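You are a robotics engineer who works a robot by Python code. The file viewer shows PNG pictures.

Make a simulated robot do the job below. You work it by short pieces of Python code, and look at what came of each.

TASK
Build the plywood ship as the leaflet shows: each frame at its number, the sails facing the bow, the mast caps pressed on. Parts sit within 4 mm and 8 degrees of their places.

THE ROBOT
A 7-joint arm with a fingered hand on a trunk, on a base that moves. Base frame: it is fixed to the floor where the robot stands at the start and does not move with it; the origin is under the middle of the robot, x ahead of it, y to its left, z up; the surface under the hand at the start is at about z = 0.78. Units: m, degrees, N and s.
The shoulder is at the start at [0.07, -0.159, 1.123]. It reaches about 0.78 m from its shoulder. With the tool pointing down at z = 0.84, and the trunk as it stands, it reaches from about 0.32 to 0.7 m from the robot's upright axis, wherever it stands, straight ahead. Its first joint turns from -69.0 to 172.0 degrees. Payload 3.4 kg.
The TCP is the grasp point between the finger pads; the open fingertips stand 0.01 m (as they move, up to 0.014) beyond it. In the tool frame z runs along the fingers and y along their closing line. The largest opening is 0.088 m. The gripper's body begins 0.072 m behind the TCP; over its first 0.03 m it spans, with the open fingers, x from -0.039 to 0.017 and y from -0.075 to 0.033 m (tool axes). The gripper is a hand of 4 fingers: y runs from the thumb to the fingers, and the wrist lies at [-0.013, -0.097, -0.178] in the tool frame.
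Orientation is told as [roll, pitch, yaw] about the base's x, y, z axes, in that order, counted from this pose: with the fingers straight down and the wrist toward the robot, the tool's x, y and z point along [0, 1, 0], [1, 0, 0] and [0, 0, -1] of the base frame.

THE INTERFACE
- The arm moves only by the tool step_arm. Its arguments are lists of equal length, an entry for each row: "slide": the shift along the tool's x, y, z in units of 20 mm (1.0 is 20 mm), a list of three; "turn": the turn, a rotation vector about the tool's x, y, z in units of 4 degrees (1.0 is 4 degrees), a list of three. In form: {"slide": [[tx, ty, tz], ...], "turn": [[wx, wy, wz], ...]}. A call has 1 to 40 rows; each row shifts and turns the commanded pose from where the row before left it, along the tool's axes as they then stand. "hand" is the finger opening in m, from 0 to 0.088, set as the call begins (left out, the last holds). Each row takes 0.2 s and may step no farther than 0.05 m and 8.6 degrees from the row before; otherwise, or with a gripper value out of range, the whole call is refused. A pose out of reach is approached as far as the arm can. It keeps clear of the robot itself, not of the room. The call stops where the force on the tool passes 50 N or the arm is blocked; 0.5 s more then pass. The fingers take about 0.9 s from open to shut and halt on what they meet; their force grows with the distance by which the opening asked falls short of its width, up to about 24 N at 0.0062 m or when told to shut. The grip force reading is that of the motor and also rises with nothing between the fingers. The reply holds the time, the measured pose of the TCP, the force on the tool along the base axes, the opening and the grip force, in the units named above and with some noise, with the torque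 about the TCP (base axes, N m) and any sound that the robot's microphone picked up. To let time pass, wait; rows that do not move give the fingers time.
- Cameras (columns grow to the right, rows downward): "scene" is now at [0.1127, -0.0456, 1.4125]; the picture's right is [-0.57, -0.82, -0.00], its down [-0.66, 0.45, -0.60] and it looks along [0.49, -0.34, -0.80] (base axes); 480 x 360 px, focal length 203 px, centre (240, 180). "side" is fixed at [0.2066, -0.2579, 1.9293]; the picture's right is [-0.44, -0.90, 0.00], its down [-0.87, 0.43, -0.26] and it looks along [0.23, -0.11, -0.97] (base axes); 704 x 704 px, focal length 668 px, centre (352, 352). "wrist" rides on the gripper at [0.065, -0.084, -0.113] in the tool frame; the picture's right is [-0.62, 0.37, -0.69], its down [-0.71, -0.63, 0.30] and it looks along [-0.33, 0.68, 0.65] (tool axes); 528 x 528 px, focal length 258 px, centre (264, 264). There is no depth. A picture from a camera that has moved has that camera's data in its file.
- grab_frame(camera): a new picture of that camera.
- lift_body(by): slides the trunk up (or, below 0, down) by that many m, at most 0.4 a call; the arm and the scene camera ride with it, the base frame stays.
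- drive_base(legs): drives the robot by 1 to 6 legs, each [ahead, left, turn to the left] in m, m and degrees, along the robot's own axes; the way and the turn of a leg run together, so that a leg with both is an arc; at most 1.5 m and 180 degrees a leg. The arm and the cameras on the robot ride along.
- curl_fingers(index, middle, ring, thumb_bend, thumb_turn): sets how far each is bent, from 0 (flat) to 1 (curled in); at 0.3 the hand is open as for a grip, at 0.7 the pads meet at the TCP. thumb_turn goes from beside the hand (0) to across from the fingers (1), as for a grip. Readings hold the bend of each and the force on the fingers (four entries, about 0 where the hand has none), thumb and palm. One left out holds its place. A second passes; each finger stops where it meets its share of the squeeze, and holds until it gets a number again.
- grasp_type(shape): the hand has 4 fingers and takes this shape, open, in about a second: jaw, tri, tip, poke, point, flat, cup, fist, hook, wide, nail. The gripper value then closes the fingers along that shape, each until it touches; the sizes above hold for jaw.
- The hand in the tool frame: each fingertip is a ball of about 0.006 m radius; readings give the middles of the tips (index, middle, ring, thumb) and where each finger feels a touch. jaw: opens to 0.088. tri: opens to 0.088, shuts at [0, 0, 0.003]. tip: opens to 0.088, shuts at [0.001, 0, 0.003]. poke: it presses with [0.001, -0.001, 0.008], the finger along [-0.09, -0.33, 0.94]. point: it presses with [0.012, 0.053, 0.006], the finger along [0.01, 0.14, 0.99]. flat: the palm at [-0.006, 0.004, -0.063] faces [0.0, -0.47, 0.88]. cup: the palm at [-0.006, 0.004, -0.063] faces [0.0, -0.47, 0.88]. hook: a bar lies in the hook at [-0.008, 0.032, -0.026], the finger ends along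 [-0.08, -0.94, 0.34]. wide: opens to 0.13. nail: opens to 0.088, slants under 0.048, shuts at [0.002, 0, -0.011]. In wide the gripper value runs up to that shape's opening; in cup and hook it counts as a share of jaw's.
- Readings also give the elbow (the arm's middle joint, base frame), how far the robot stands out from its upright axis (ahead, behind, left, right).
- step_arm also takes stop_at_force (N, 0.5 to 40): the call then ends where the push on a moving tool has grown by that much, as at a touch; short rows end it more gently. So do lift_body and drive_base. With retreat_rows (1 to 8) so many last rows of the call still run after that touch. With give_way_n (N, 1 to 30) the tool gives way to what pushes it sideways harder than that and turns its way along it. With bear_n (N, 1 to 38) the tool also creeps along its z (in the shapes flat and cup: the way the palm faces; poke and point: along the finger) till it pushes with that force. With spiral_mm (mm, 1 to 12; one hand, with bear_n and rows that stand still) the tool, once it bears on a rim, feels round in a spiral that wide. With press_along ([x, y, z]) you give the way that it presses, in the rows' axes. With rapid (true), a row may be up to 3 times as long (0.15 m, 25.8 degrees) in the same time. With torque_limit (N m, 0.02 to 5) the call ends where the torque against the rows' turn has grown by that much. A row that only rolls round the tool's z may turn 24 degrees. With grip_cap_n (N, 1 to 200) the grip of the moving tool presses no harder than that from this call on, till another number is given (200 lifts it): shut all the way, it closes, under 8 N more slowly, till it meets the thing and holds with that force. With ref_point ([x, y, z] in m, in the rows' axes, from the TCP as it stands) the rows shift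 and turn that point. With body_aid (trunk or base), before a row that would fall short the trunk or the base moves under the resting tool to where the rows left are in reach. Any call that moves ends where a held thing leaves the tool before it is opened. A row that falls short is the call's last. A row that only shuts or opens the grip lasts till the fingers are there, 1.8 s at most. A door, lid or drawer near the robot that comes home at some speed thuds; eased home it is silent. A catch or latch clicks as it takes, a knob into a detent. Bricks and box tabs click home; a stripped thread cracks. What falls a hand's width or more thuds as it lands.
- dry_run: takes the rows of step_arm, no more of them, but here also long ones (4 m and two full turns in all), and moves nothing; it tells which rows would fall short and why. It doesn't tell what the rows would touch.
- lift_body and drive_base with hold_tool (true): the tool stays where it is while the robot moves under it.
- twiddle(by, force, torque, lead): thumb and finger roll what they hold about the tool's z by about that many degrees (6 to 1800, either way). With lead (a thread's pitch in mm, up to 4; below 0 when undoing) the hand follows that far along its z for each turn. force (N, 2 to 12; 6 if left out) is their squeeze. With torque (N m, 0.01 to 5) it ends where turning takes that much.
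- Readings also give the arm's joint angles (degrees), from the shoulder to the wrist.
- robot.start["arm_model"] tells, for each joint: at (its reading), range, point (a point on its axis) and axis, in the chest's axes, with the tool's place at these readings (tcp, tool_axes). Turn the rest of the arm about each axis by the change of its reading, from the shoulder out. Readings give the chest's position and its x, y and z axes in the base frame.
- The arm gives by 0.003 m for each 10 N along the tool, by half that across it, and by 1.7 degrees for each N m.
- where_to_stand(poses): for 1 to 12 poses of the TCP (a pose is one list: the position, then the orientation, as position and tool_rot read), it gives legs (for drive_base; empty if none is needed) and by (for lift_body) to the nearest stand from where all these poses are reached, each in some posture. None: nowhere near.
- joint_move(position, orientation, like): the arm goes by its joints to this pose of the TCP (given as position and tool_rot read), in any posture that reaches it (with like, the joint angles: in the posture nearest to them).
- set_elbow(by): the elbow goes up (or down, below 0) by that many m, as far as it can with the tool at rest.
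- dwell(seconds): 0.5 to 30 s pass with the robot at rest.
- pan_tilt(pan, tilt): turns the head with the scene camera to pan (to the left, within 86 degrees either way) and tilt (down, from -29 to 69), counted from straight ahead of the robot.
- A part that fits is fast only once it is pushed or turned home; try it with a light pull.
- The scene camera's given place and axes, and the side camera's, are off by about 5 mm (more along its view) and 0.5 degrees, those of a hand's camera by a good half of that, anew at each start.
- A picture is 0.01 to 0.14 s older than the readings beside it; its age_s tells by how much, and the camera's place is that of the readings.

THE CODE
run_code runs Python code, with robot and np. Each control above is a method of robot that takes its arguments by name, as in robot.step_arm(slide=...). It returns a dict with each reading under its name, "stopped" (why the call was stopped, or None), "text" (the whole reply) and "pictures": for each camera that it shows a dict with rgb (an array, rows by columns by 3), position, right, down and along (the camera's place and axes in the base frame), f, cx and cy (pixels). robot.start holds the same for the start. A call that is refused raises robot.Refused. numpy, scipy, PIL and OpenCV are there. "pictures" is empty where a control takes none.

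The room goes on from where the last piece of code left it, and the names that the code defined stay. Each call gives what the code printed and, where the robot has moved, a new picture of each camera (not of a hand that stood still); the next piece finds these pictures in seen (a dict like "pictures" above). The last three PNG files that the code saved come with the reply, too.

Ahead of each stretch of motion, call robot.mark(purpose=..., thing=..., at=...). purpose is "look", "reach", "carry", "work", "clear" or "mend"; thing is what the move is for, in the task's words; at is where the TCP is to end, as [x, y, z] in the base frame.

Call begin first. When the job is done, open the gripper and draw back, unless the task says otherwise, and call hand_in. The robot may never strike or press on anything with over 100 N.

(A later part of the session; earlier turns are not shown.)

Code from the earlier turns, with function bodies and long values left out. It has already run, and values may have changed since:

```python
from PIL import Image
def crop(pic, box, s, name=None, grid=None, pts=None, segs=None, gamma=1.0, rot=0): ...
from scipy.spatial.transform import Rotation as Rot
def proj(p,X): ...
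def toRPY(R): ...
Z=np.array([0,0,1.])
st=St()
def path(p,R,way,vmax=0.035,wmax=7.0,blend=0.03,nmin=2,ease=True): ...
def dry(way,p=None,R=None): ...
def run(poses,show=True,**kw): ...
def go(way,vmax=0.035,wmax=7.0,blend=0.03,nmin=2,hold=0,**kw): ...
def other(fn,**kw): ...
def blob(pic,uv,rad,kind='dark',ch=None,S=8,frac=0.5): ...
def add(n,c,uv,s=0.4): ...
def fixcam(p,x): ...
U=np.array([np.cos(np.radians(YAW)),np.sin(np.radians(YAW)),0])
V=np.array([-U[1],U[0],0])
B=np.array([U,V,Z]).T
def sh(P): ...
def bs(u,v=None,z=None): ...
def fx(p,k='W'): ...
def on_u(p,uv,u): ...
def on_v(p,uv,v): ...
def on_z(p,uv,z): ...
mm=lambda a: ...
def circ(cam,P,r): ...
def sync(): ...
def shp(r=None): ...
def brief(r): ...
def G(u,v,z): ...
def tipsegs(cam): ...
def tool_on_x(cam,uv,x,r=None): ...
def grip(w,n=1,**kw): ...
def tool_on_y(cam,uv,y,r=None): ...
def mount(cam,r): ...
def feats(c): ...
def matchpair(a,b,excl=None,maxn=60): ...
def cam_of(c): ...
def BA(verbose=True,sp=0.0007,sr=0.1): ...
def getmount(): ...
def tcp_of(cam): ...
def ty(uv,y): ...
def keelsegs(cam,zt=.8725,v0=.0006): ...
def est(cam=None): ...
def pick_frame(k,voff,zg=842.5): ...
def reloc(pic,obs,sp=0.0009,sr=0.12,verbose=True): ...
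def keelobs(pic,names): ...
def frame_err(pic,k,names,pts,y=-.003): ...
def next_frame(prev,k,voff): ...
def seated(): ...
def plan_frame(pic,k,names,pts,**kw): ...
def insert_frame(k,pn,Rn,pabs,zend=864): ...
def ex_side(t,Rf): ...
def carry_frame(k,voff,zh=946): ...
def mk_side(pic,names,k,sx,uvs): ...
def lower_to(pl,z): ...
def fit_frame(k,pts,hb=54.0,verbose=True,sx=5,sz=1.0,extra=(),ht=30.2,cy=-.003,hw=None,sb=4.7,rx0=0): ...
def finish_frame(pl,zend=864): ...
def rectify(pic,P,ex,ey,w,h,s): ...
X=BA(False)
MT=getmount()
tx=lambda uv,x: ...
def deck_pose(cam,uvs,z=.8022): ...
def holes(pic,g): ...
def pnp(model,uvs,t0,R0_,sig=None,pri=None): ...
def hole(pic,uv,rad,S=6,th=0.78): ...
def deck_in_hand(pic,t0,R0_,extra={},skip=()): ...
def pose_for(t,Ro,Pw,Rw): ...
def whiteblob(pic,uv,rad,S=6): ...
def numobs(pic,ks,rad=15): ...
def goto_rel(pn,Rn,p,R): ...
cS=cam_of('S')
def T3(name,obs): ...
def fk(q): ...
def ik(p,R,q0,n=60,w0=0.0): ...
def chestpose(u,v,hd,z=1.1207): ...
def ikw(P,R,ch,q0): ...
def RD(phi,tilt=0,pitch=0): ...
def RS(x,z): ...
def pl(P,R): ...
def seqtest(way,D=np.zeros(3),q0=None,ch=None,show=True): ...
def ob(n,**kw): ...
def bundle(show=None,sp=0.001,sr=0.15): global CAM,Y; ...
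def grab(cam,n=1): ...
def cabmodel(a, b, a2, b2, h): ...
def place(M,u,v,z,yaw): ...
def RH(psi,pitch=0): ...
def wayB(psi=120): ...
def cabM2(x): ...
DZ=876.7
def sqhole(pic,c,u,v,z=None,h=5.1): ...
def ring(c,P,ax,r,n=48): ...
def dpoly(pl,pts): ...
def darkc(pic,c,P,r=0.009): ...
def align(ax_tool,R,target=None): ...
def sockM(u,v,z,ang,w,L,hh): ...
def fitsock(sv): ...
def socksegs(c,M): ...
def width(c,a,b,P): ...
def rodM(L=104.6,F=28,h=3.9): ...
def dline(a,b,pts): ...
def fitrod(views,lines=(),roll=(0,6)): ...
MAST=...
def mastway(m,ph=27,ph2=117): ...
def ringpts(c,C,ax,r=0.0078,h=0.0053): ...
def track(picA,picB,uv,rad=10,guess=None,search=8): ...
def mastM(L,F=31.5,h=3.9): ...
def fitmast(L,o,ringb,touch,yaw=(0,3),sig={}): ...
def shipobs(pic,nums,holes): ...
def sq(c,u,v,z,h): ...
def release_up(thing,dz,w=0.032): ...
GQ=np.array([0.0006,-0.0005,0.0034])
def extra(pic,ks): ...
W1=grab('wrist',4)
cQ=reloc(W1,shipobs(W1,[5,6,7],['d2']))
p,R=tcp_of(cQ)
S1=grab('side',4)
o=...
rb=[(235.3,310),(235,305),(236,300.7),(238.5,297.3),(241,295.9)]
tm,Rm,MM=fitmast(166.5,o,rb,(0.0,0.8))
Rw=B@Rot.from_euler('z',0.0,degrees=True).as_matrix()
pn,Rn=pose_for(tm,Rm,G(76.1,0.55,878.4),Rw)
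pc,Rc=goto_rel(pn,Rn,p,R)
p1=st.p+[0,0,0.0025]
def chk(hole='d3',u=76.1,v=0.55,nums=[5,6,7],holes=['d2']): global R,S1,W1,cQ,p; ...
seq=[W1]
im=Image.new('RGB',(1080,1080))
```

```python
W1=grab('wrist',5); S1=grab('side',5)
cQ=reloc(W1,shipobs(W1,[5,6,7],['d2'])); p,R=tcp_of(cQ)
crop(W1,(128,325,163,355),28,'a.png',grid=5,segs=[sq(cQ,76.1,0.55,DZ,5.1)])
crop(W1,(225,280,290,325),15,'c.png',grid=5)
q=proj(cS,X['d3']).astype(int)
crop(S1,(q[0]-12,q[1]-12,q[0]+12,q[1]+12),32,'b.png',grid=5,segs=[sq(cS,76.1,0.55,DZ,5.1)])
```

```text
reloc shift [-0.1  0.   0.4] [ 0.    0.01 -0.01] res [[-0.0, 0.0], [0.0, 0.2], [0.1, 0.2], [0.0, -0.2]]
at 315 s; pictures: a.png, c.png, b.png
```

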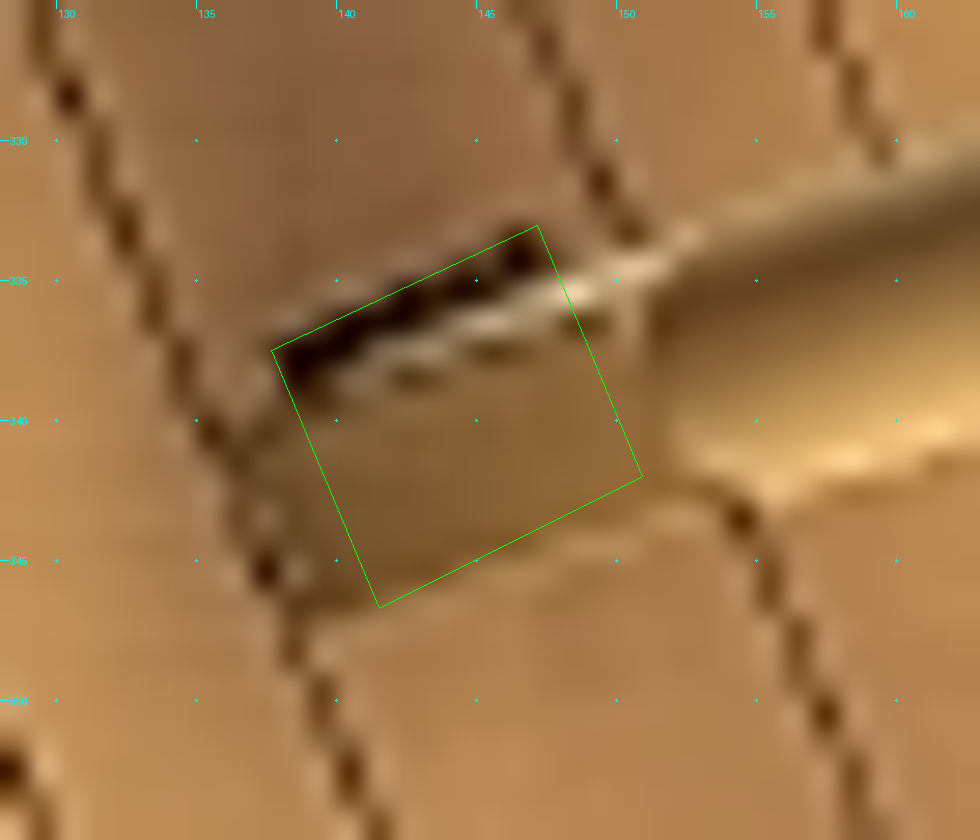

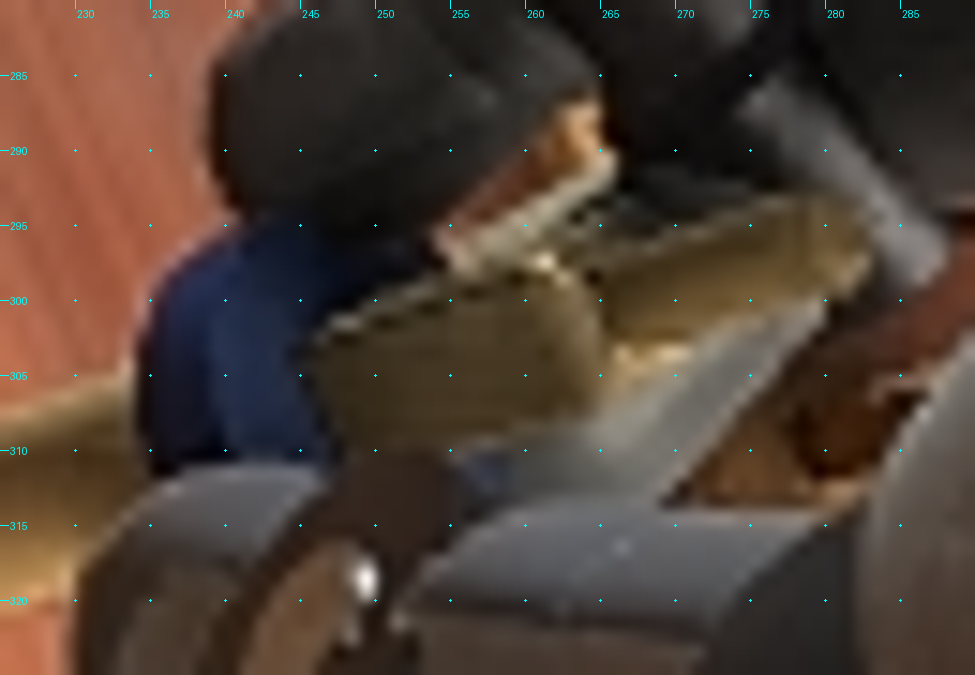

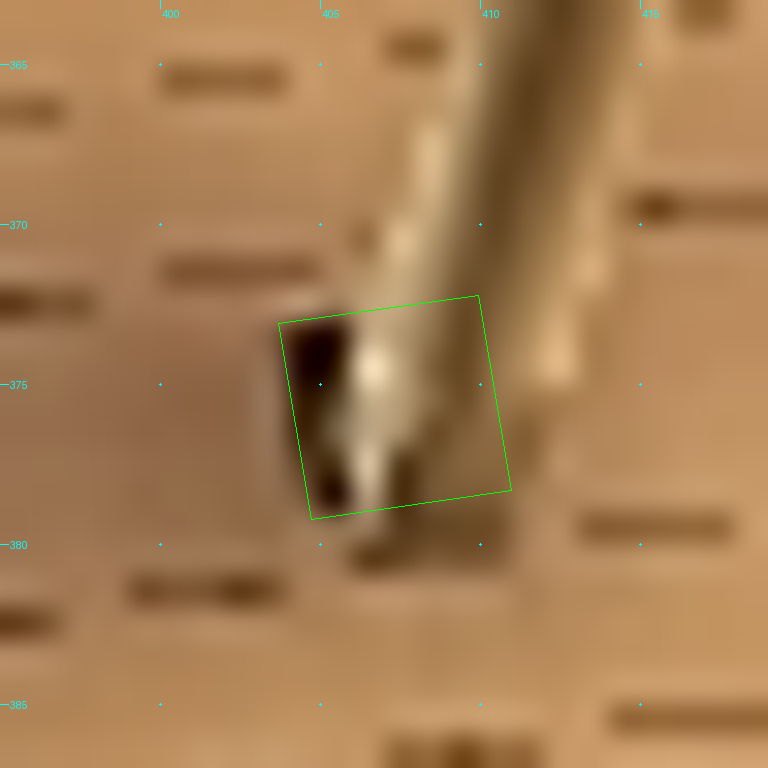

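```python
o={'eA':(136.2,340.2),'eB':(138.6,347.3),'sA':(149.9,336.0),'sB':(152.8,342.8),'top':(281.5,295.6),'hA':(245.4,302.8),'tA':(260.0,298.4),'tB':(263.8,307.3)}
rb=[(234.4,310),(233.9,305),(235.1,300.7),(237.5,297.4),(240,295.6)]
tm,Rm,MM=fitmast(166.5,o,rb,(0.3,0.6))
print(mm(sh(p)), 'foot',mm(sh(p+R@tm)),'axis',(B.T@R@Rm[:,2]).round(4),'x axis',(B.T@R@Rm[:,0]).round(3))
for k in('eA','eB'): print(mm(sh(p+R@(tm+Rm@MM[k]))),proj(cS,p+R@(tm+Rm@MM[k])).round(1))
for z in (0.8767,0.878):
    print([mm(sh(on_z(cS,q_,z))) for q_ in((406.0,381.1),(410.9,380.7))],[mm(sh(on_z(cQ,o[k],z))) for k in('eA','eB')])
```

```text
collar [0.65 0.81 2.65] rot [-0.47 -1.09 -1.7 ] [166.5  33.2   3.8] sd [0.25 0.34 0.49 0.15 0.1  1.88] max 1.2 foot [ -1.5  -1.9 169.1]
[  76.9   -1.1 1047.3] foot [ 76.7  -3.7 878.2] axis [-0.0048  0.0179  0.9998] x axis [ 1.    -0.03   0.005]
[ 72.7  -7.4 878.3] [406.2 380.6]
[ 80.4  -7.6 878.3] [410.9 380.1]
[array([-243.4, -426.2,  876.7]), array([-245.4, -418.5,  876.7])] [array([-244.5, -426.2,  876.7]), array([-246.3, -418.9,  876.7])]
[array([-243.1, -426.3,  878. ]), array([-245.1, -418.6,  878. ])] [array([-244.1, -426.2,  878. ]), array([-245.9, -418.9,  878. ])]
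at 315 s; pictures: none, as the robot has not moved
```

```python
Rw=B@Rot.from_euler('z',-1.0,degrees=True).as_matrix()
pn,Rn=pose_for(tm,Rm,G(76.1,0.7,878.6),Rw)
pc,Rc=goto_rel(pn,Rn,p,R)
print(mm(sh(pn)),mm(sh(pc)),np.degrees(Rot.from_matrix(Rn@R.T).as_rotvec()).round(2))
robot.mark(purpose='carry',thing='blue mast',at=pc.tolist())
r=go([(pc,Rc)],hold=1)
chk()
```

```text
[  77.1    0.3 1047.7] [  77.4    0.2 1047.5] [-0.05 -1.06  0.75]
t 315.6 stop None | ship [  77.3    0.8 1048.2] rot [0.9, -0.8, 9.8] err [-0.1  0.6  0.7] F [ 0.5 -0.5  0.3] M [-0.04  0.02  0.03] w 0.0072 g 8.5 ff [6.6, 4.8, 0.0, 0.1, 8.3, 0.0]
    {'touch': [[0.0059, 0.0067, 0.0032], [-0.0044, 0.0066, 0.0034], None, [0.0013, -0.0072, 0.003]]}
reloc shift [-0.5 -0.1  0.3] [ 0.03 -0.01  0.  ] res [[0.0, 0.0], [0.0, 0.1], [0.0, 0.1], [-0.0, -0.2]]
[  76.9    0.6 1047.8] foot [ 75.6   0.6 878.7] axis [0.0016 0.0028 1.    ] x axis [ 1.    -0.014 -0.002]
[[136.1, 340.2], [138.9, 347.3], [149.4, 335.5], [152.4, 343.2]]
at 316 s; pictures: scene, wrist, side, a.png, b.png
```

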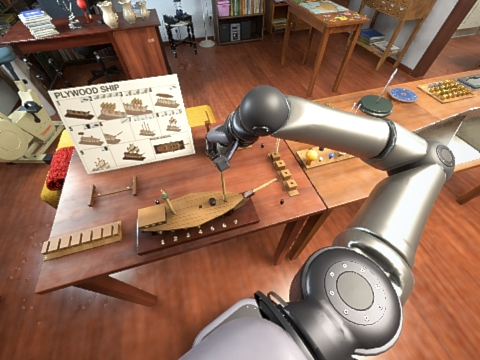

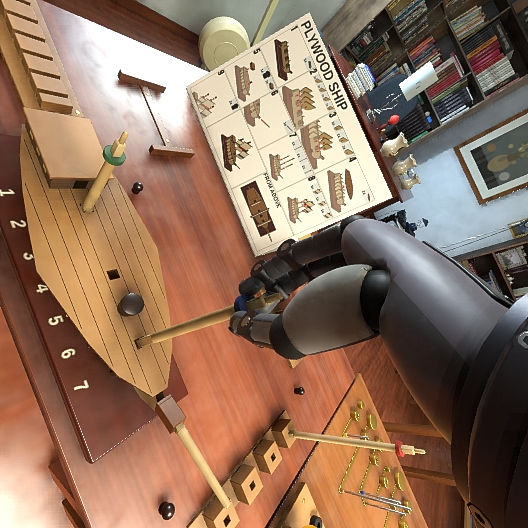

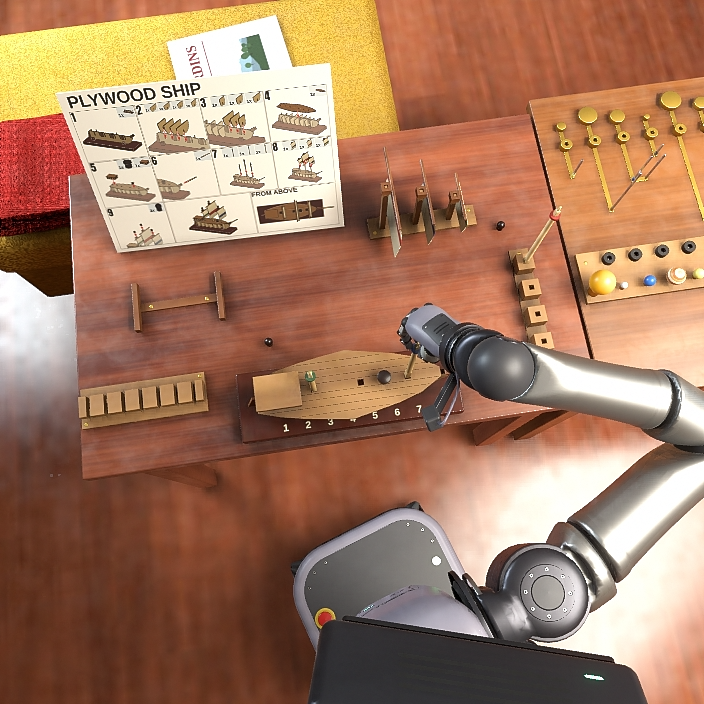

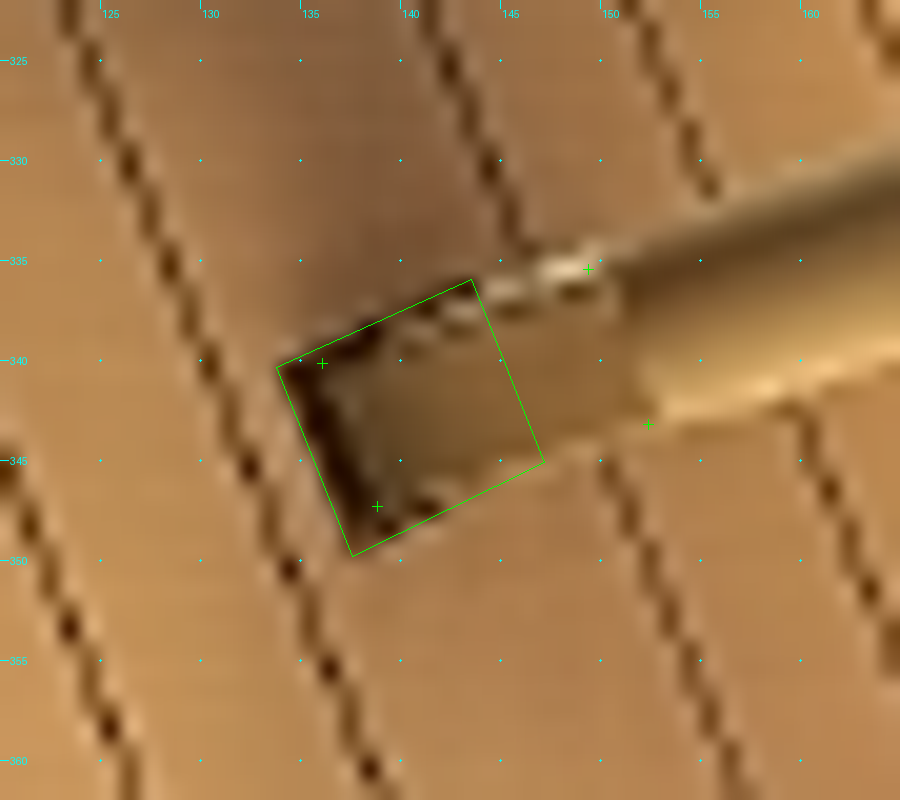

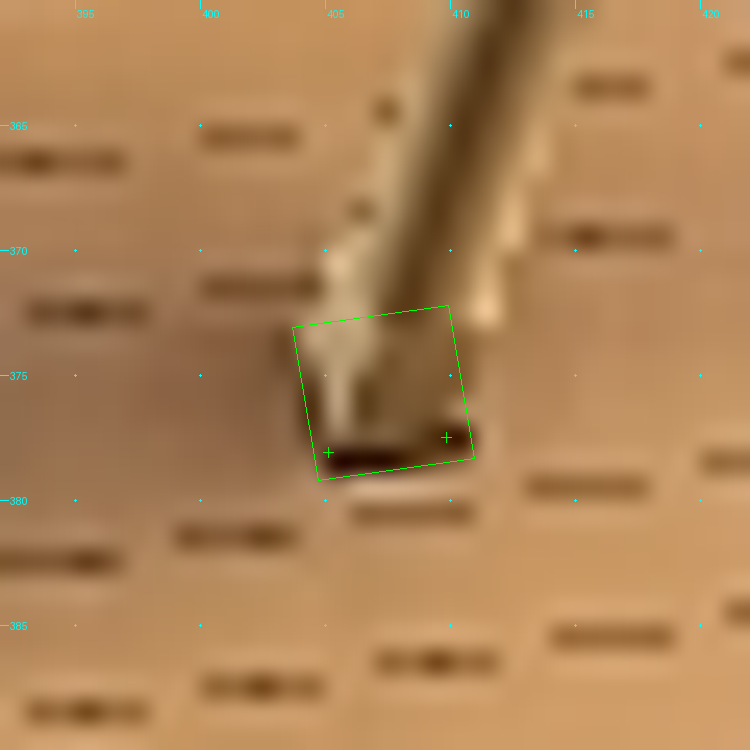

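```python
p0=st.p+0.0005*U
robot.mark(purpose='carry',thing='blue mast',at=(p0-[0,0,0.037]).tolist())
r=run([(p0-[0,0,d/1000],st.R) for d in (0.5,2,4.5,8,12,17,22,27,31,34,36,37.5,39)],stop_at_force=1.8)
W1=grab('wrist',4)
cQ=reloc(W1,shipobs(W1,[5,6,7],['d2']))
p,R=tcp_of(cQ)
print(mm(sh(p)), 'foot',mm(sh(p+R@tm)),'axis',(B.T@R@Rm[:,2]).round(4),'x axis',(B.T@R@Rm[:,0]).round(3))
pts=[proj(cQ,p+R@(tm+Rm@MM[k])) for k in MM]
crop(W1,(120,270,300,400),5.5,'a.png',grid=10,pts=pts,segs=[sq(cQ,76.1,0.55,DZ,5.1)])
```

```text
t 318.9 stop stopped in row 13: the force on the tool changed by as much as was asked; the commanded pose now lies on the row's line, as far along as the tool got | ship [  79.1    0.7 1011.5] rot [0.9, -0.8, 9.8] err [0. 0. 0.] F [-0.6 -0.4  0. ] M [ 0.03 -0.    0.  ] w 0.0076 g 9.1 ff [6.5, 5.0, 0.0, 0.1, 8.5, 0.0]
    {'touch': [[0.0069, 0.0078, 0.0033], [-0.0051, 0.0061, 0.0036], None, [-0.0001, -0.0071, 0.0026]], 'stopped in row 13': "the force on the tool changed by as much as was asked; the commanded pose now lies on the row's line, as far along as the tool got"}
reloc shift [-0.7 -0.4 -0. ] [ 0.05 -0.04  0.  ] res [[0.0, 0.0], [0.1, 0.0], [0.1, -0.0], [-0.1, -0.1]]
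[  78.2    0.5 1011.9] foot [ 76.8   0.4 842.8] axis [0.0026 0.0028 1.    ] x axis [ 1.    -0.014 -0.003]
at 319 s; pictures: scene, wrist, side, a.png
```

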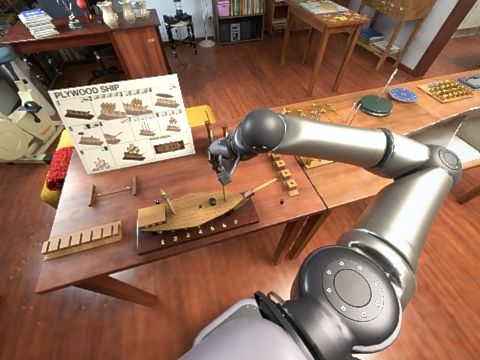

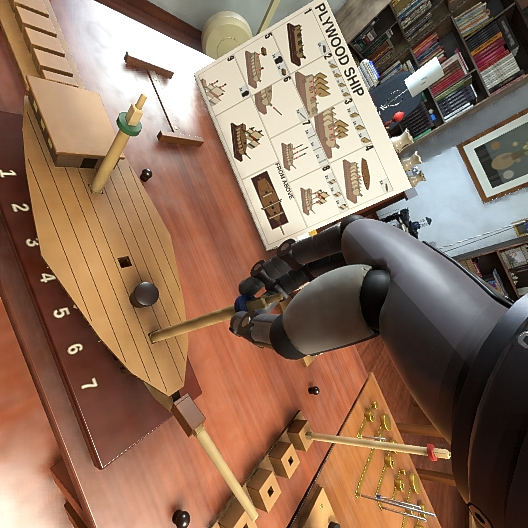

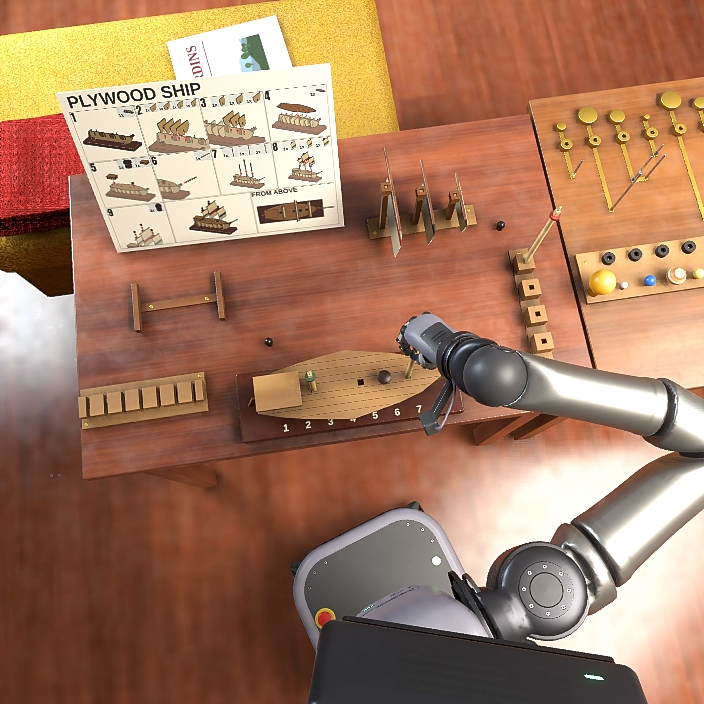

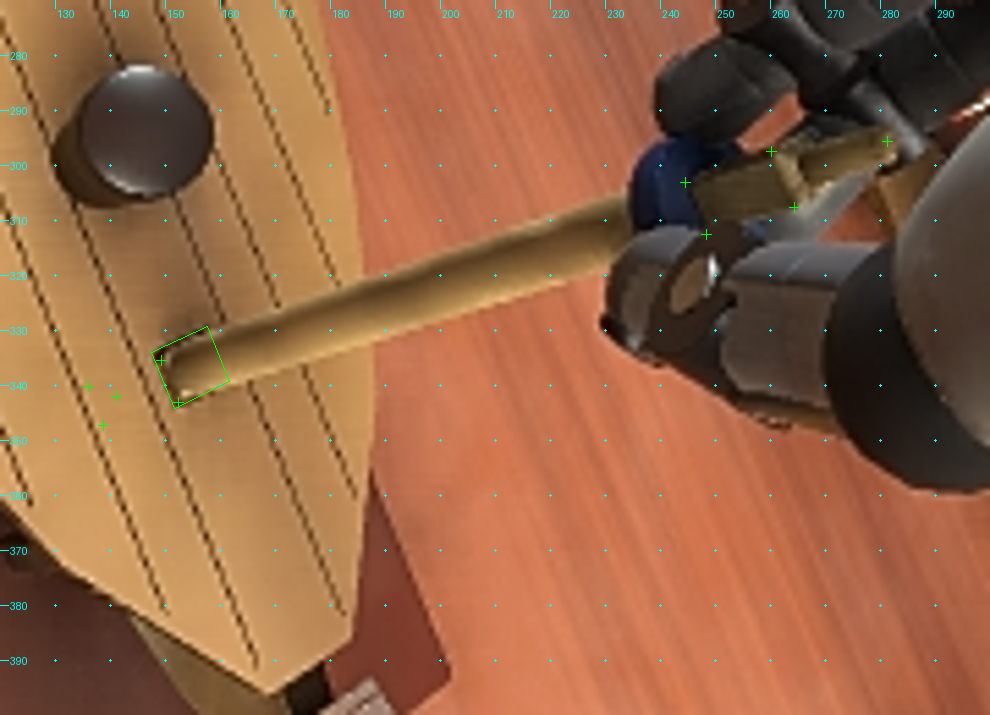

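```python
for r_,p_,R_ in st.log[-17:]:
    print(r_['t'],mm(sh(p_)),r_['tool_rot'],r_['joint_angles'] if 'joint_angles' in r_ else '',r_['gripper_width'])
print(MAST['red'],mm(sh(Y['rtop'])),GQ)
```

```text
280.1 [328.4  88.4 957.6] [0.0, 0.3, -80.6]  0.006
284.7 [ -75.8    0.7 1038. ] [0.1, -0.2, 9.1]  0.0063
286.1 [ -74.9    0.9 1008.4] [0.7, -0.1, 9.1]  0.0063
287.2 [ -76.1    1.6 1007. ] [0.7, -0.1, 9.1]  0.0063
291.2 [-75.2   1.9 970.7] [0.7, -0.1, 9.1]  0.0065
293.9 [ -75.2    1.9 1020.7] [0.7, -0.1, 9.1]  0.0315
298.0 [328.  140.3 956.9] [0.3, 0.3, -80.7]  0.0315
299.0 [329.5 141.2 961.2] [0.3, 0.3, -80.7]  0.0315
300.5 [329.5 141.2 961.2] [0.3, 0.3, -80.7]  0.0072
302.2 [ 329.5  141.2 1001.2] [0.3, 0.3, -80.7]  0.0067
306.2 [  76.1    0.6 1061. ] [0.3, -0.2, 8.9]  0.0073
307.6 [  78.6    0.8 1048.1] [0.5, -1.5, 8.9]  0.0075
308.4 [  79.2    1.2 1047.9] [1.1, -2.6, 9.4]  0.0075
310.1 [  77.1   -1.1 1044.7] [1.1, -2.6, 9.4]  0.0068
311.2 [  77.2   -1.1 1047.1] [1.0, 0.1, 8.9]  0.0072
315.6 [  77.4    0.2 1047.5] [0.9, -0.8, 9.8]  0.0072
318.9 [  79.1    0.7 1011.5] [0.9, -0.8, 9.8]  0.0076
{'P': (326.6, 190.6), 'col': 991.3, 'u': 0.1, 'v': 0.7, 'C': array([ 0.4839, -0.7394,  0.9952])} [ 326.3  190.  1023.4] [ 0.0006 -0.0005  0.0034]
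at 319 s; pictures: none, as the robot has not moved
```

```python
Rr=RD(27.4); pr=MAST['red']['C']-Rr@GQ; print(mm(sh(pr)))
pc=pr+0.0015*U+0.0005*V+[0,0,0.0012]
r=release_up('blue mast',0.05)
way=[(pc+[0,0,0.055],Rr),(pc,Rr)]
d=dry(way)
W1=grab('wrist',3); crop(W1,(0,150,350,500),3,'a.png')
```

```text
[327.  189.8 998.6]
t 321.8 stop None | ship [  77.8   -0.1 1062.1] rot [0.9, -0.8, 9.8] err [-1.3 -0.7  0.6] F [ 1.2 -0.5 -0.2] M [0.01 0.03 0.  ] w 0.0308 g 0.0 ff [0.0, 0.1, 0.0, 0.1, 0.0, 0.0]
every row is in reach
fingertips at the last pose, as now bent (base frame): [[0.496, -0.761, 0.997], [0.481, -0.763, 0.997], [0.463, -0.738, 1.046], [0.481, -0.718, 0.997]]
at 322 s; pictures: scene, wrist, side, a.png
```

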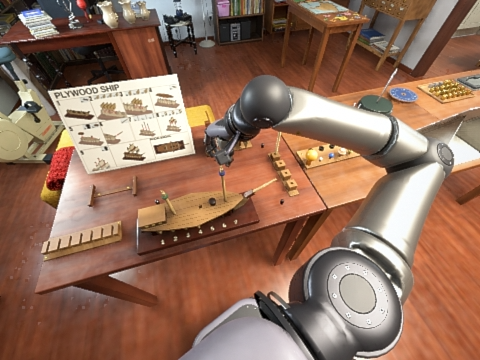

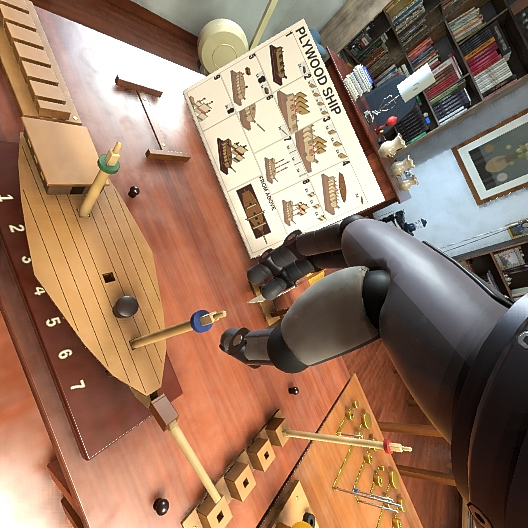

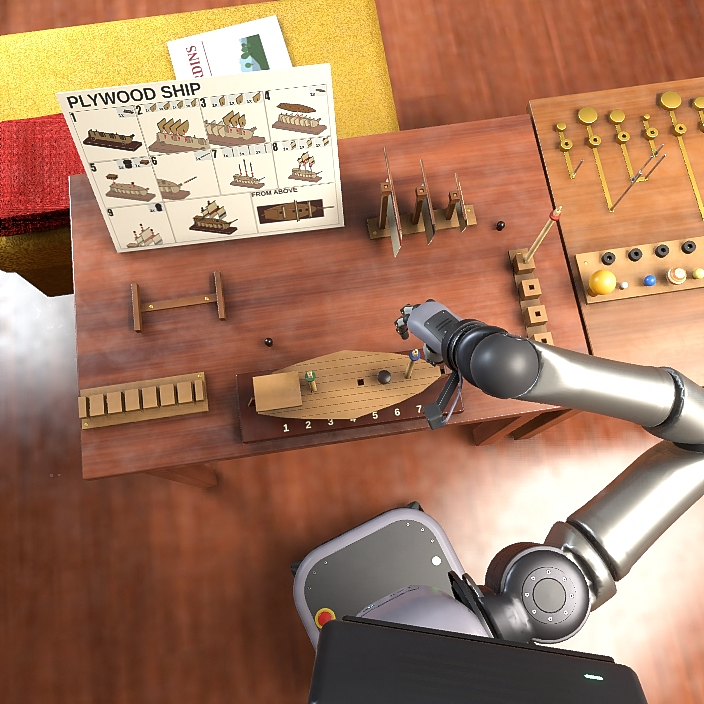

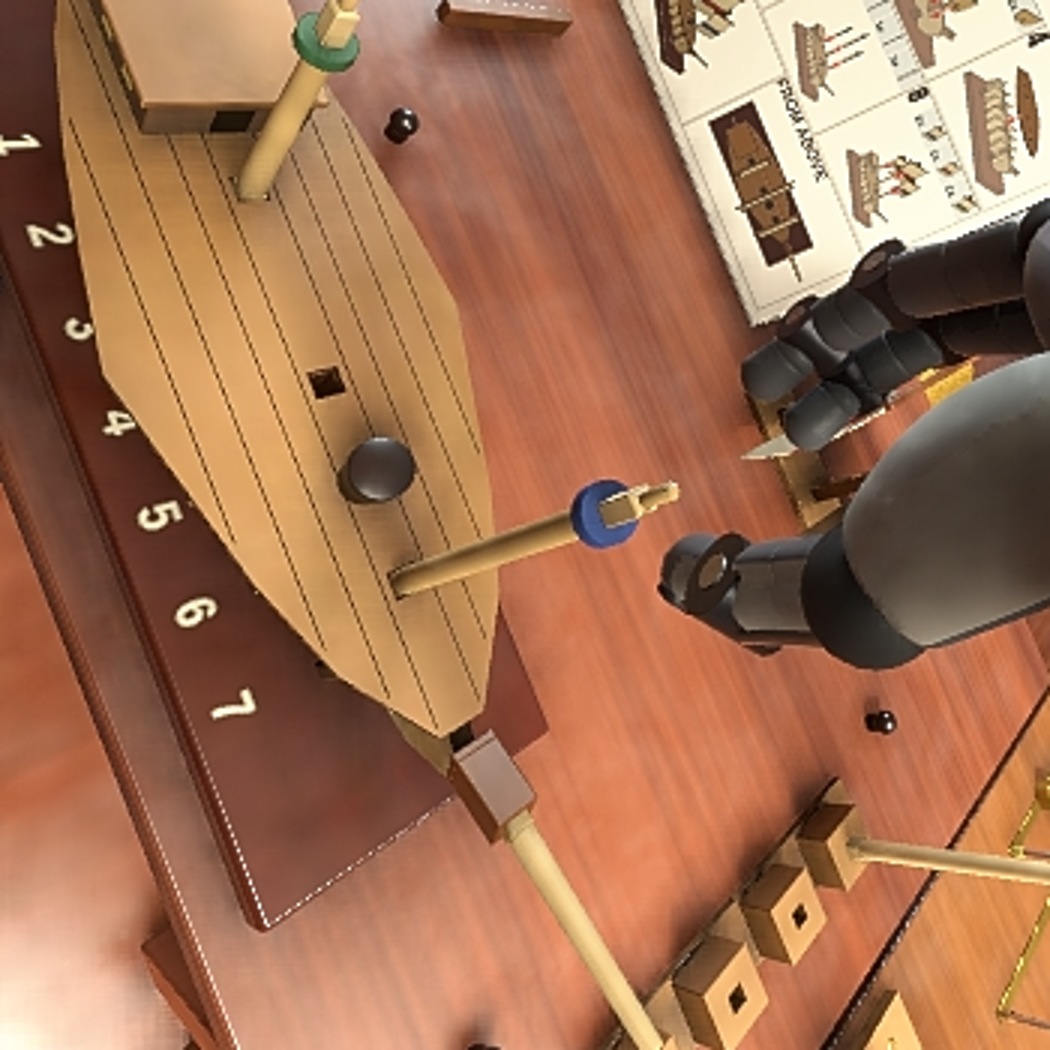

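```python
Wb2=W1; cb2=reloc(Wb2,shipobs(Wb2,[2,5,6,7],['d2']))
robot.mark(purpose='reach',thing='red mast',at=pc.tolist())
r=go(way,blend=0.02,hold=1)
W1=grab('wrist',4); c1=fx(W1)
pts=[proj(c1,Y[k]) for k in Y if k in('rtop','hole0','cap2','screwH','screwH2','sockR','sockB','sockG','screwL','screwR')]
crop(W1,(0,0,528,528),2,'a.png',grid=50,pts=pts)
C=MAST['red']['C']
crop(W1,(205,255,305,345),10,'b.png',grid=10,pts=[proj(c1,Y['rtop']),proj(c1,C)],segs=[ring(c1,C+[0,0,dz],Z,0.0078,40) for dz in(-.00265,.00265)])
```

```text
reloc shift [-0.   0.7  0.4] [ 0.02  0.08 -0.03] res [[0.1, 0.1], [-0.1, 0.1], [0.1, 0.1], [0.1, 0.2], [0.0, -0.2]]
t 325.6 stop None | ship [ 328.3  191.  1001.5] rot [0.3, -0.1, -80.3] err [-0.2  0.6  1.7] F [-0.9  0.   0.7] M [ 0.02 -0.    0.  ] w 0.0308 g 0.1 ff [0.0, 0.0, 0.1, 0.0, 0.0, 0.0]
at 326 s; pictures: scene, wrist, side, a.png, b.png
```

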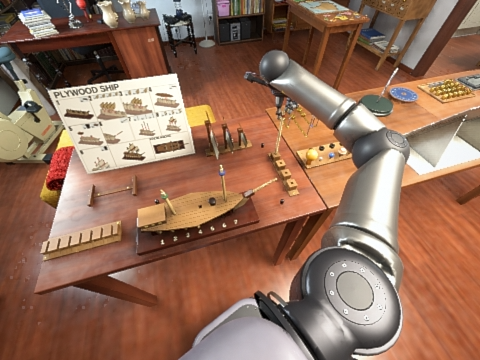

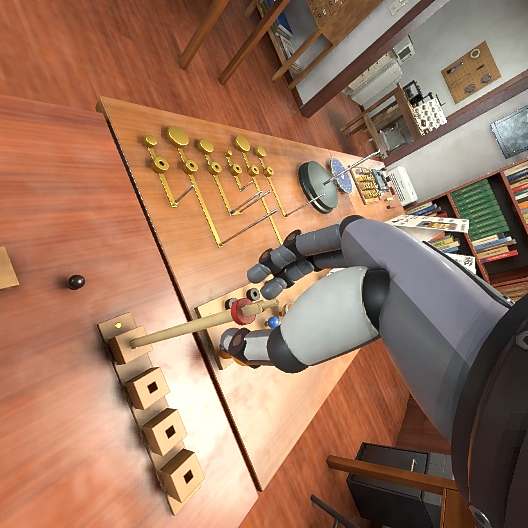

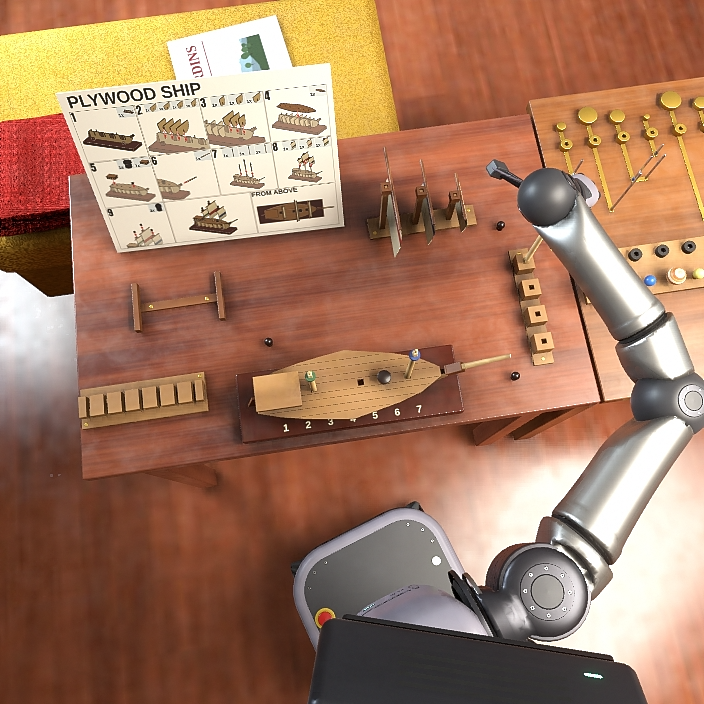

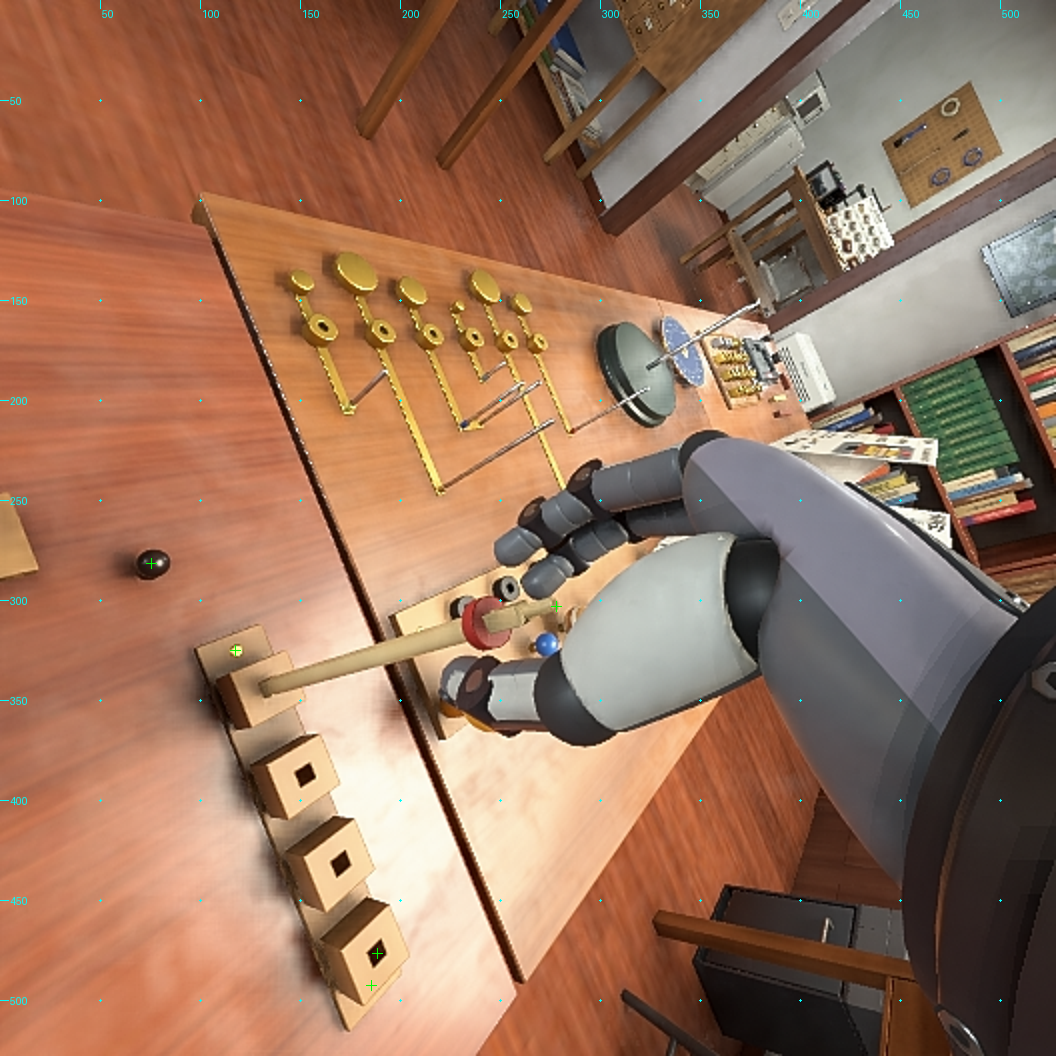

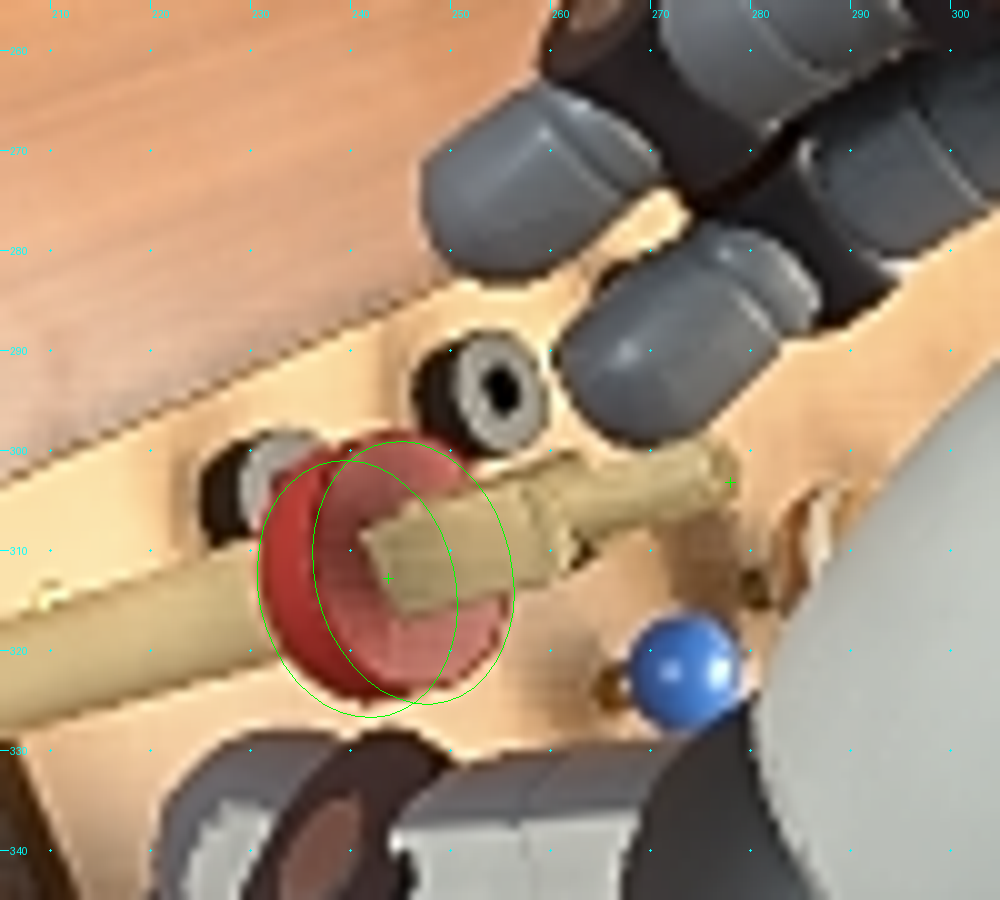

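```python
obs=extra(W1,['hole0'])+[(Y['rtop'],np.array([277.4,301.7]),.4),(Y['cap2'],np.array([76.0,281.7]),.5),(Y['screwH'],np.array([118,324.7]),.5)]
c1=reloc(W1,obs); p,R=tcp_of(c1)
print(mm(sh(p)),'collar in tool',mm(R.T@(C-p)), 'tool z',(B.T@R[:,2]).round(4))
Wr1,cr1=W1,c1
crop(W1,(215,285,290,335),13,'b.png',grid=10,pts=[proj(c1,Y['rtop']),proj(c1,C)],segs=[ring(c1,C+[0,0,dz],Z,0.0078,40) for dz in(-.00265,.00265)])
print(mm(sh(st.p)))
```

```text
reloc shift [-0.2 -0.9  0.1] [ 0.08 -0.04  0.03] res [[0.2, -0.3], [0.1, 0.2], [-0.2, -0.2], [-0.2, -0.0]]
[328.  190.9 999.9] collar in tool [ 0.1 -1.9  4.8] tool z [-0.001   0.0069 -1.    ]
[328.5 190.3 999.8]
at 326 s; pictures: b.png
```

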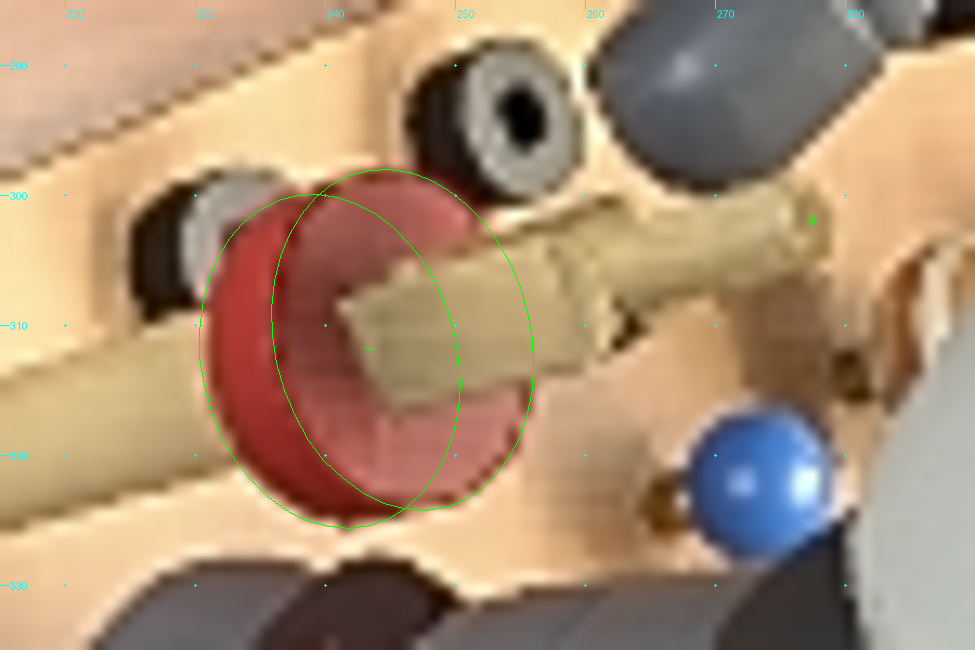

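```python
d=R@(R.T@(C-p)-GQ); d=d*1.25
robot.mark(purpose='reach',thing='red mast',at=(st.p+d).tolist())
r=go([(st.p+d,None)])
W1=grab('wrist',3)
c0=fx(W1)
obs=extra(W1,['hole0'])+[(Y['rtop'],track(Wr1,np.array([277.4,301.7]),W1,proj(c0,Y['rtop'])) if False else proj(c0,Y['rtop']),5)]
crop(W1,(215,280,290,335),13,'b.png',grid=10,pts=[proj(MT,GQ)],segs=[ring(MT,GQ+[0,0,dz],Z,0.0078,40) for dz in(-.00265,.00265)])
```

```text
t 327.2 stop None | ship [326.6 189.2 999.4] rot [0.3, -0.1, -80.3] err [-0.7  0.3  1.3] F [ 0.4  0.7 -0.2] M [-0.    0.04  0.02] w 0.0308 g 0.1 ff [0.0, 0.1, 0.0, 0.0, 0.0, 0.0]
at 327 s; pictures: scene, wrist, side, b.png
```

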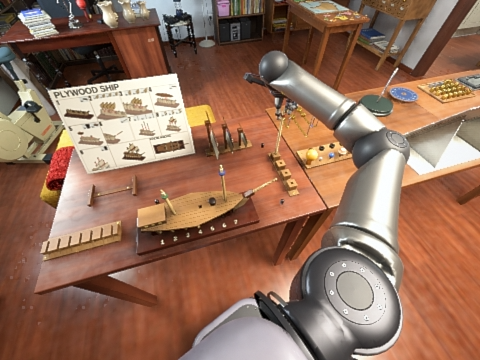

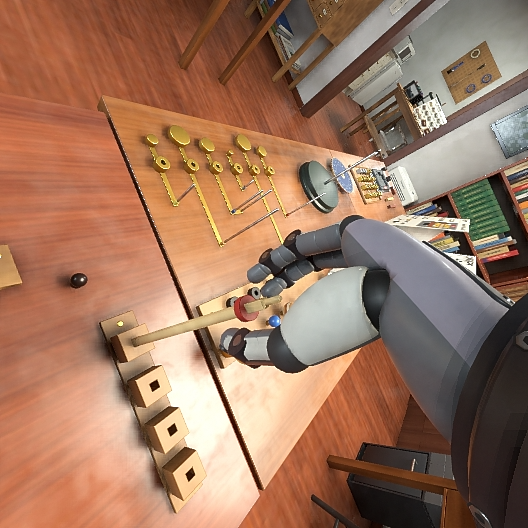

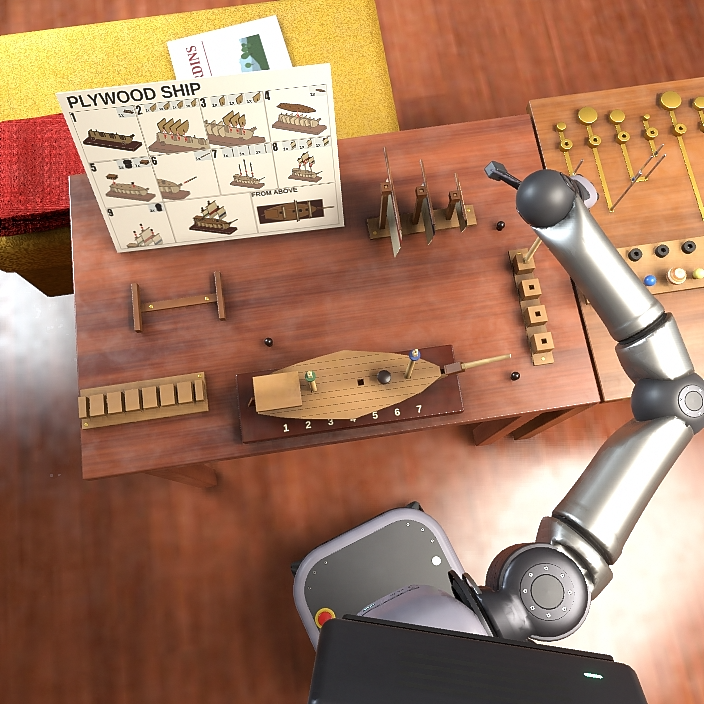

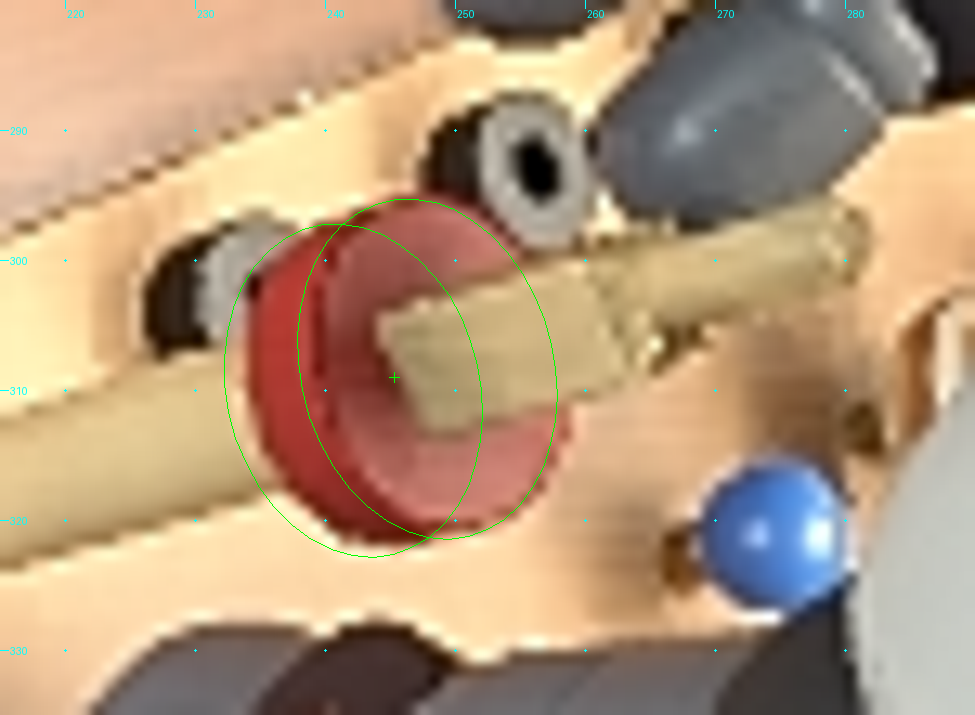

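```python
robot.mark(purpose='reach',thing='red mast',at=st.p.tolist())
r=grip(0.0,1,grip_cap_n=9)
print(r['fingertips'])
robot.mark(purpose='carry',thing='red mast',at=(st.p+[0,0,0.04]).tolist())
r=go([(st.p+[0,0,0.04],None)],vmax=0.012,stop_at_force=3)
print(r['fingertips'])
W1=grab('wrist',4)
crop(W1,(100,270,300,380),5,'b.png',grid=10)
```

```text
t 328.6 stop None | ship [ 325.8  188.7 1000.2] rot [0.4, -0.1, -80.3] err [-1.5 -0.3  2.1] F [-0.7  0.1  2.5] M [-0.01  0.07 -0.02] w 0.0088 g 8.1 ff [4.5, 4.6, 0.0, 0.0, 7.9, 0.0]
    {'mean force': [0.11, -0.08, 0.26], 'touch': [[0.0044, 0.006, 0.005], [-0.0038, 0.0078, 0.0057], None, [-0.0004, -0.0081, 0.0047]]}
[[0.0065, 0.0086, 0.0033], [-0.0069, 0.0094, 0.0033], [-0.0215, -0.0063, -0.0495], [-0.0009, -0.0111, 0.0014]]
t 329.2 stop stopped in row 1: the force on the tool changed by as much as was asked; the commanded pose now lies on the row's line, as far along as the tool got | ship [ 326.1  188.5 1003.2] rot [0.4, -0.2, -80.3] err [0. 0. 0.] F [ 1.  -0.3  1.3] M [ 0.01 -0.06 -0.02] w 0.008 g 9.1 ff [3.1, 4.0, 0.0, 0.0, 6.5, 0.0]
    {'touch': [[0.0057, 0.0058, 0.007], [-0.0035, 0.0058, 0.0082], None, [0.0003, -0.005, 0.0012]], 'stopped in row 1': "the force on the tool changed by as much as was asked; the commanded pose now lies on the row's line, as far along as the tool got"}
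[[0.0072, 0.0058, 0.0021], [-0.0077, 0.008, 0.0025], [-0.0211, -0.005, -0.0531], [0.0011, -0.0071, 0.0003]]
at 329 s; pictures: scene, wrist, side, b.png
```

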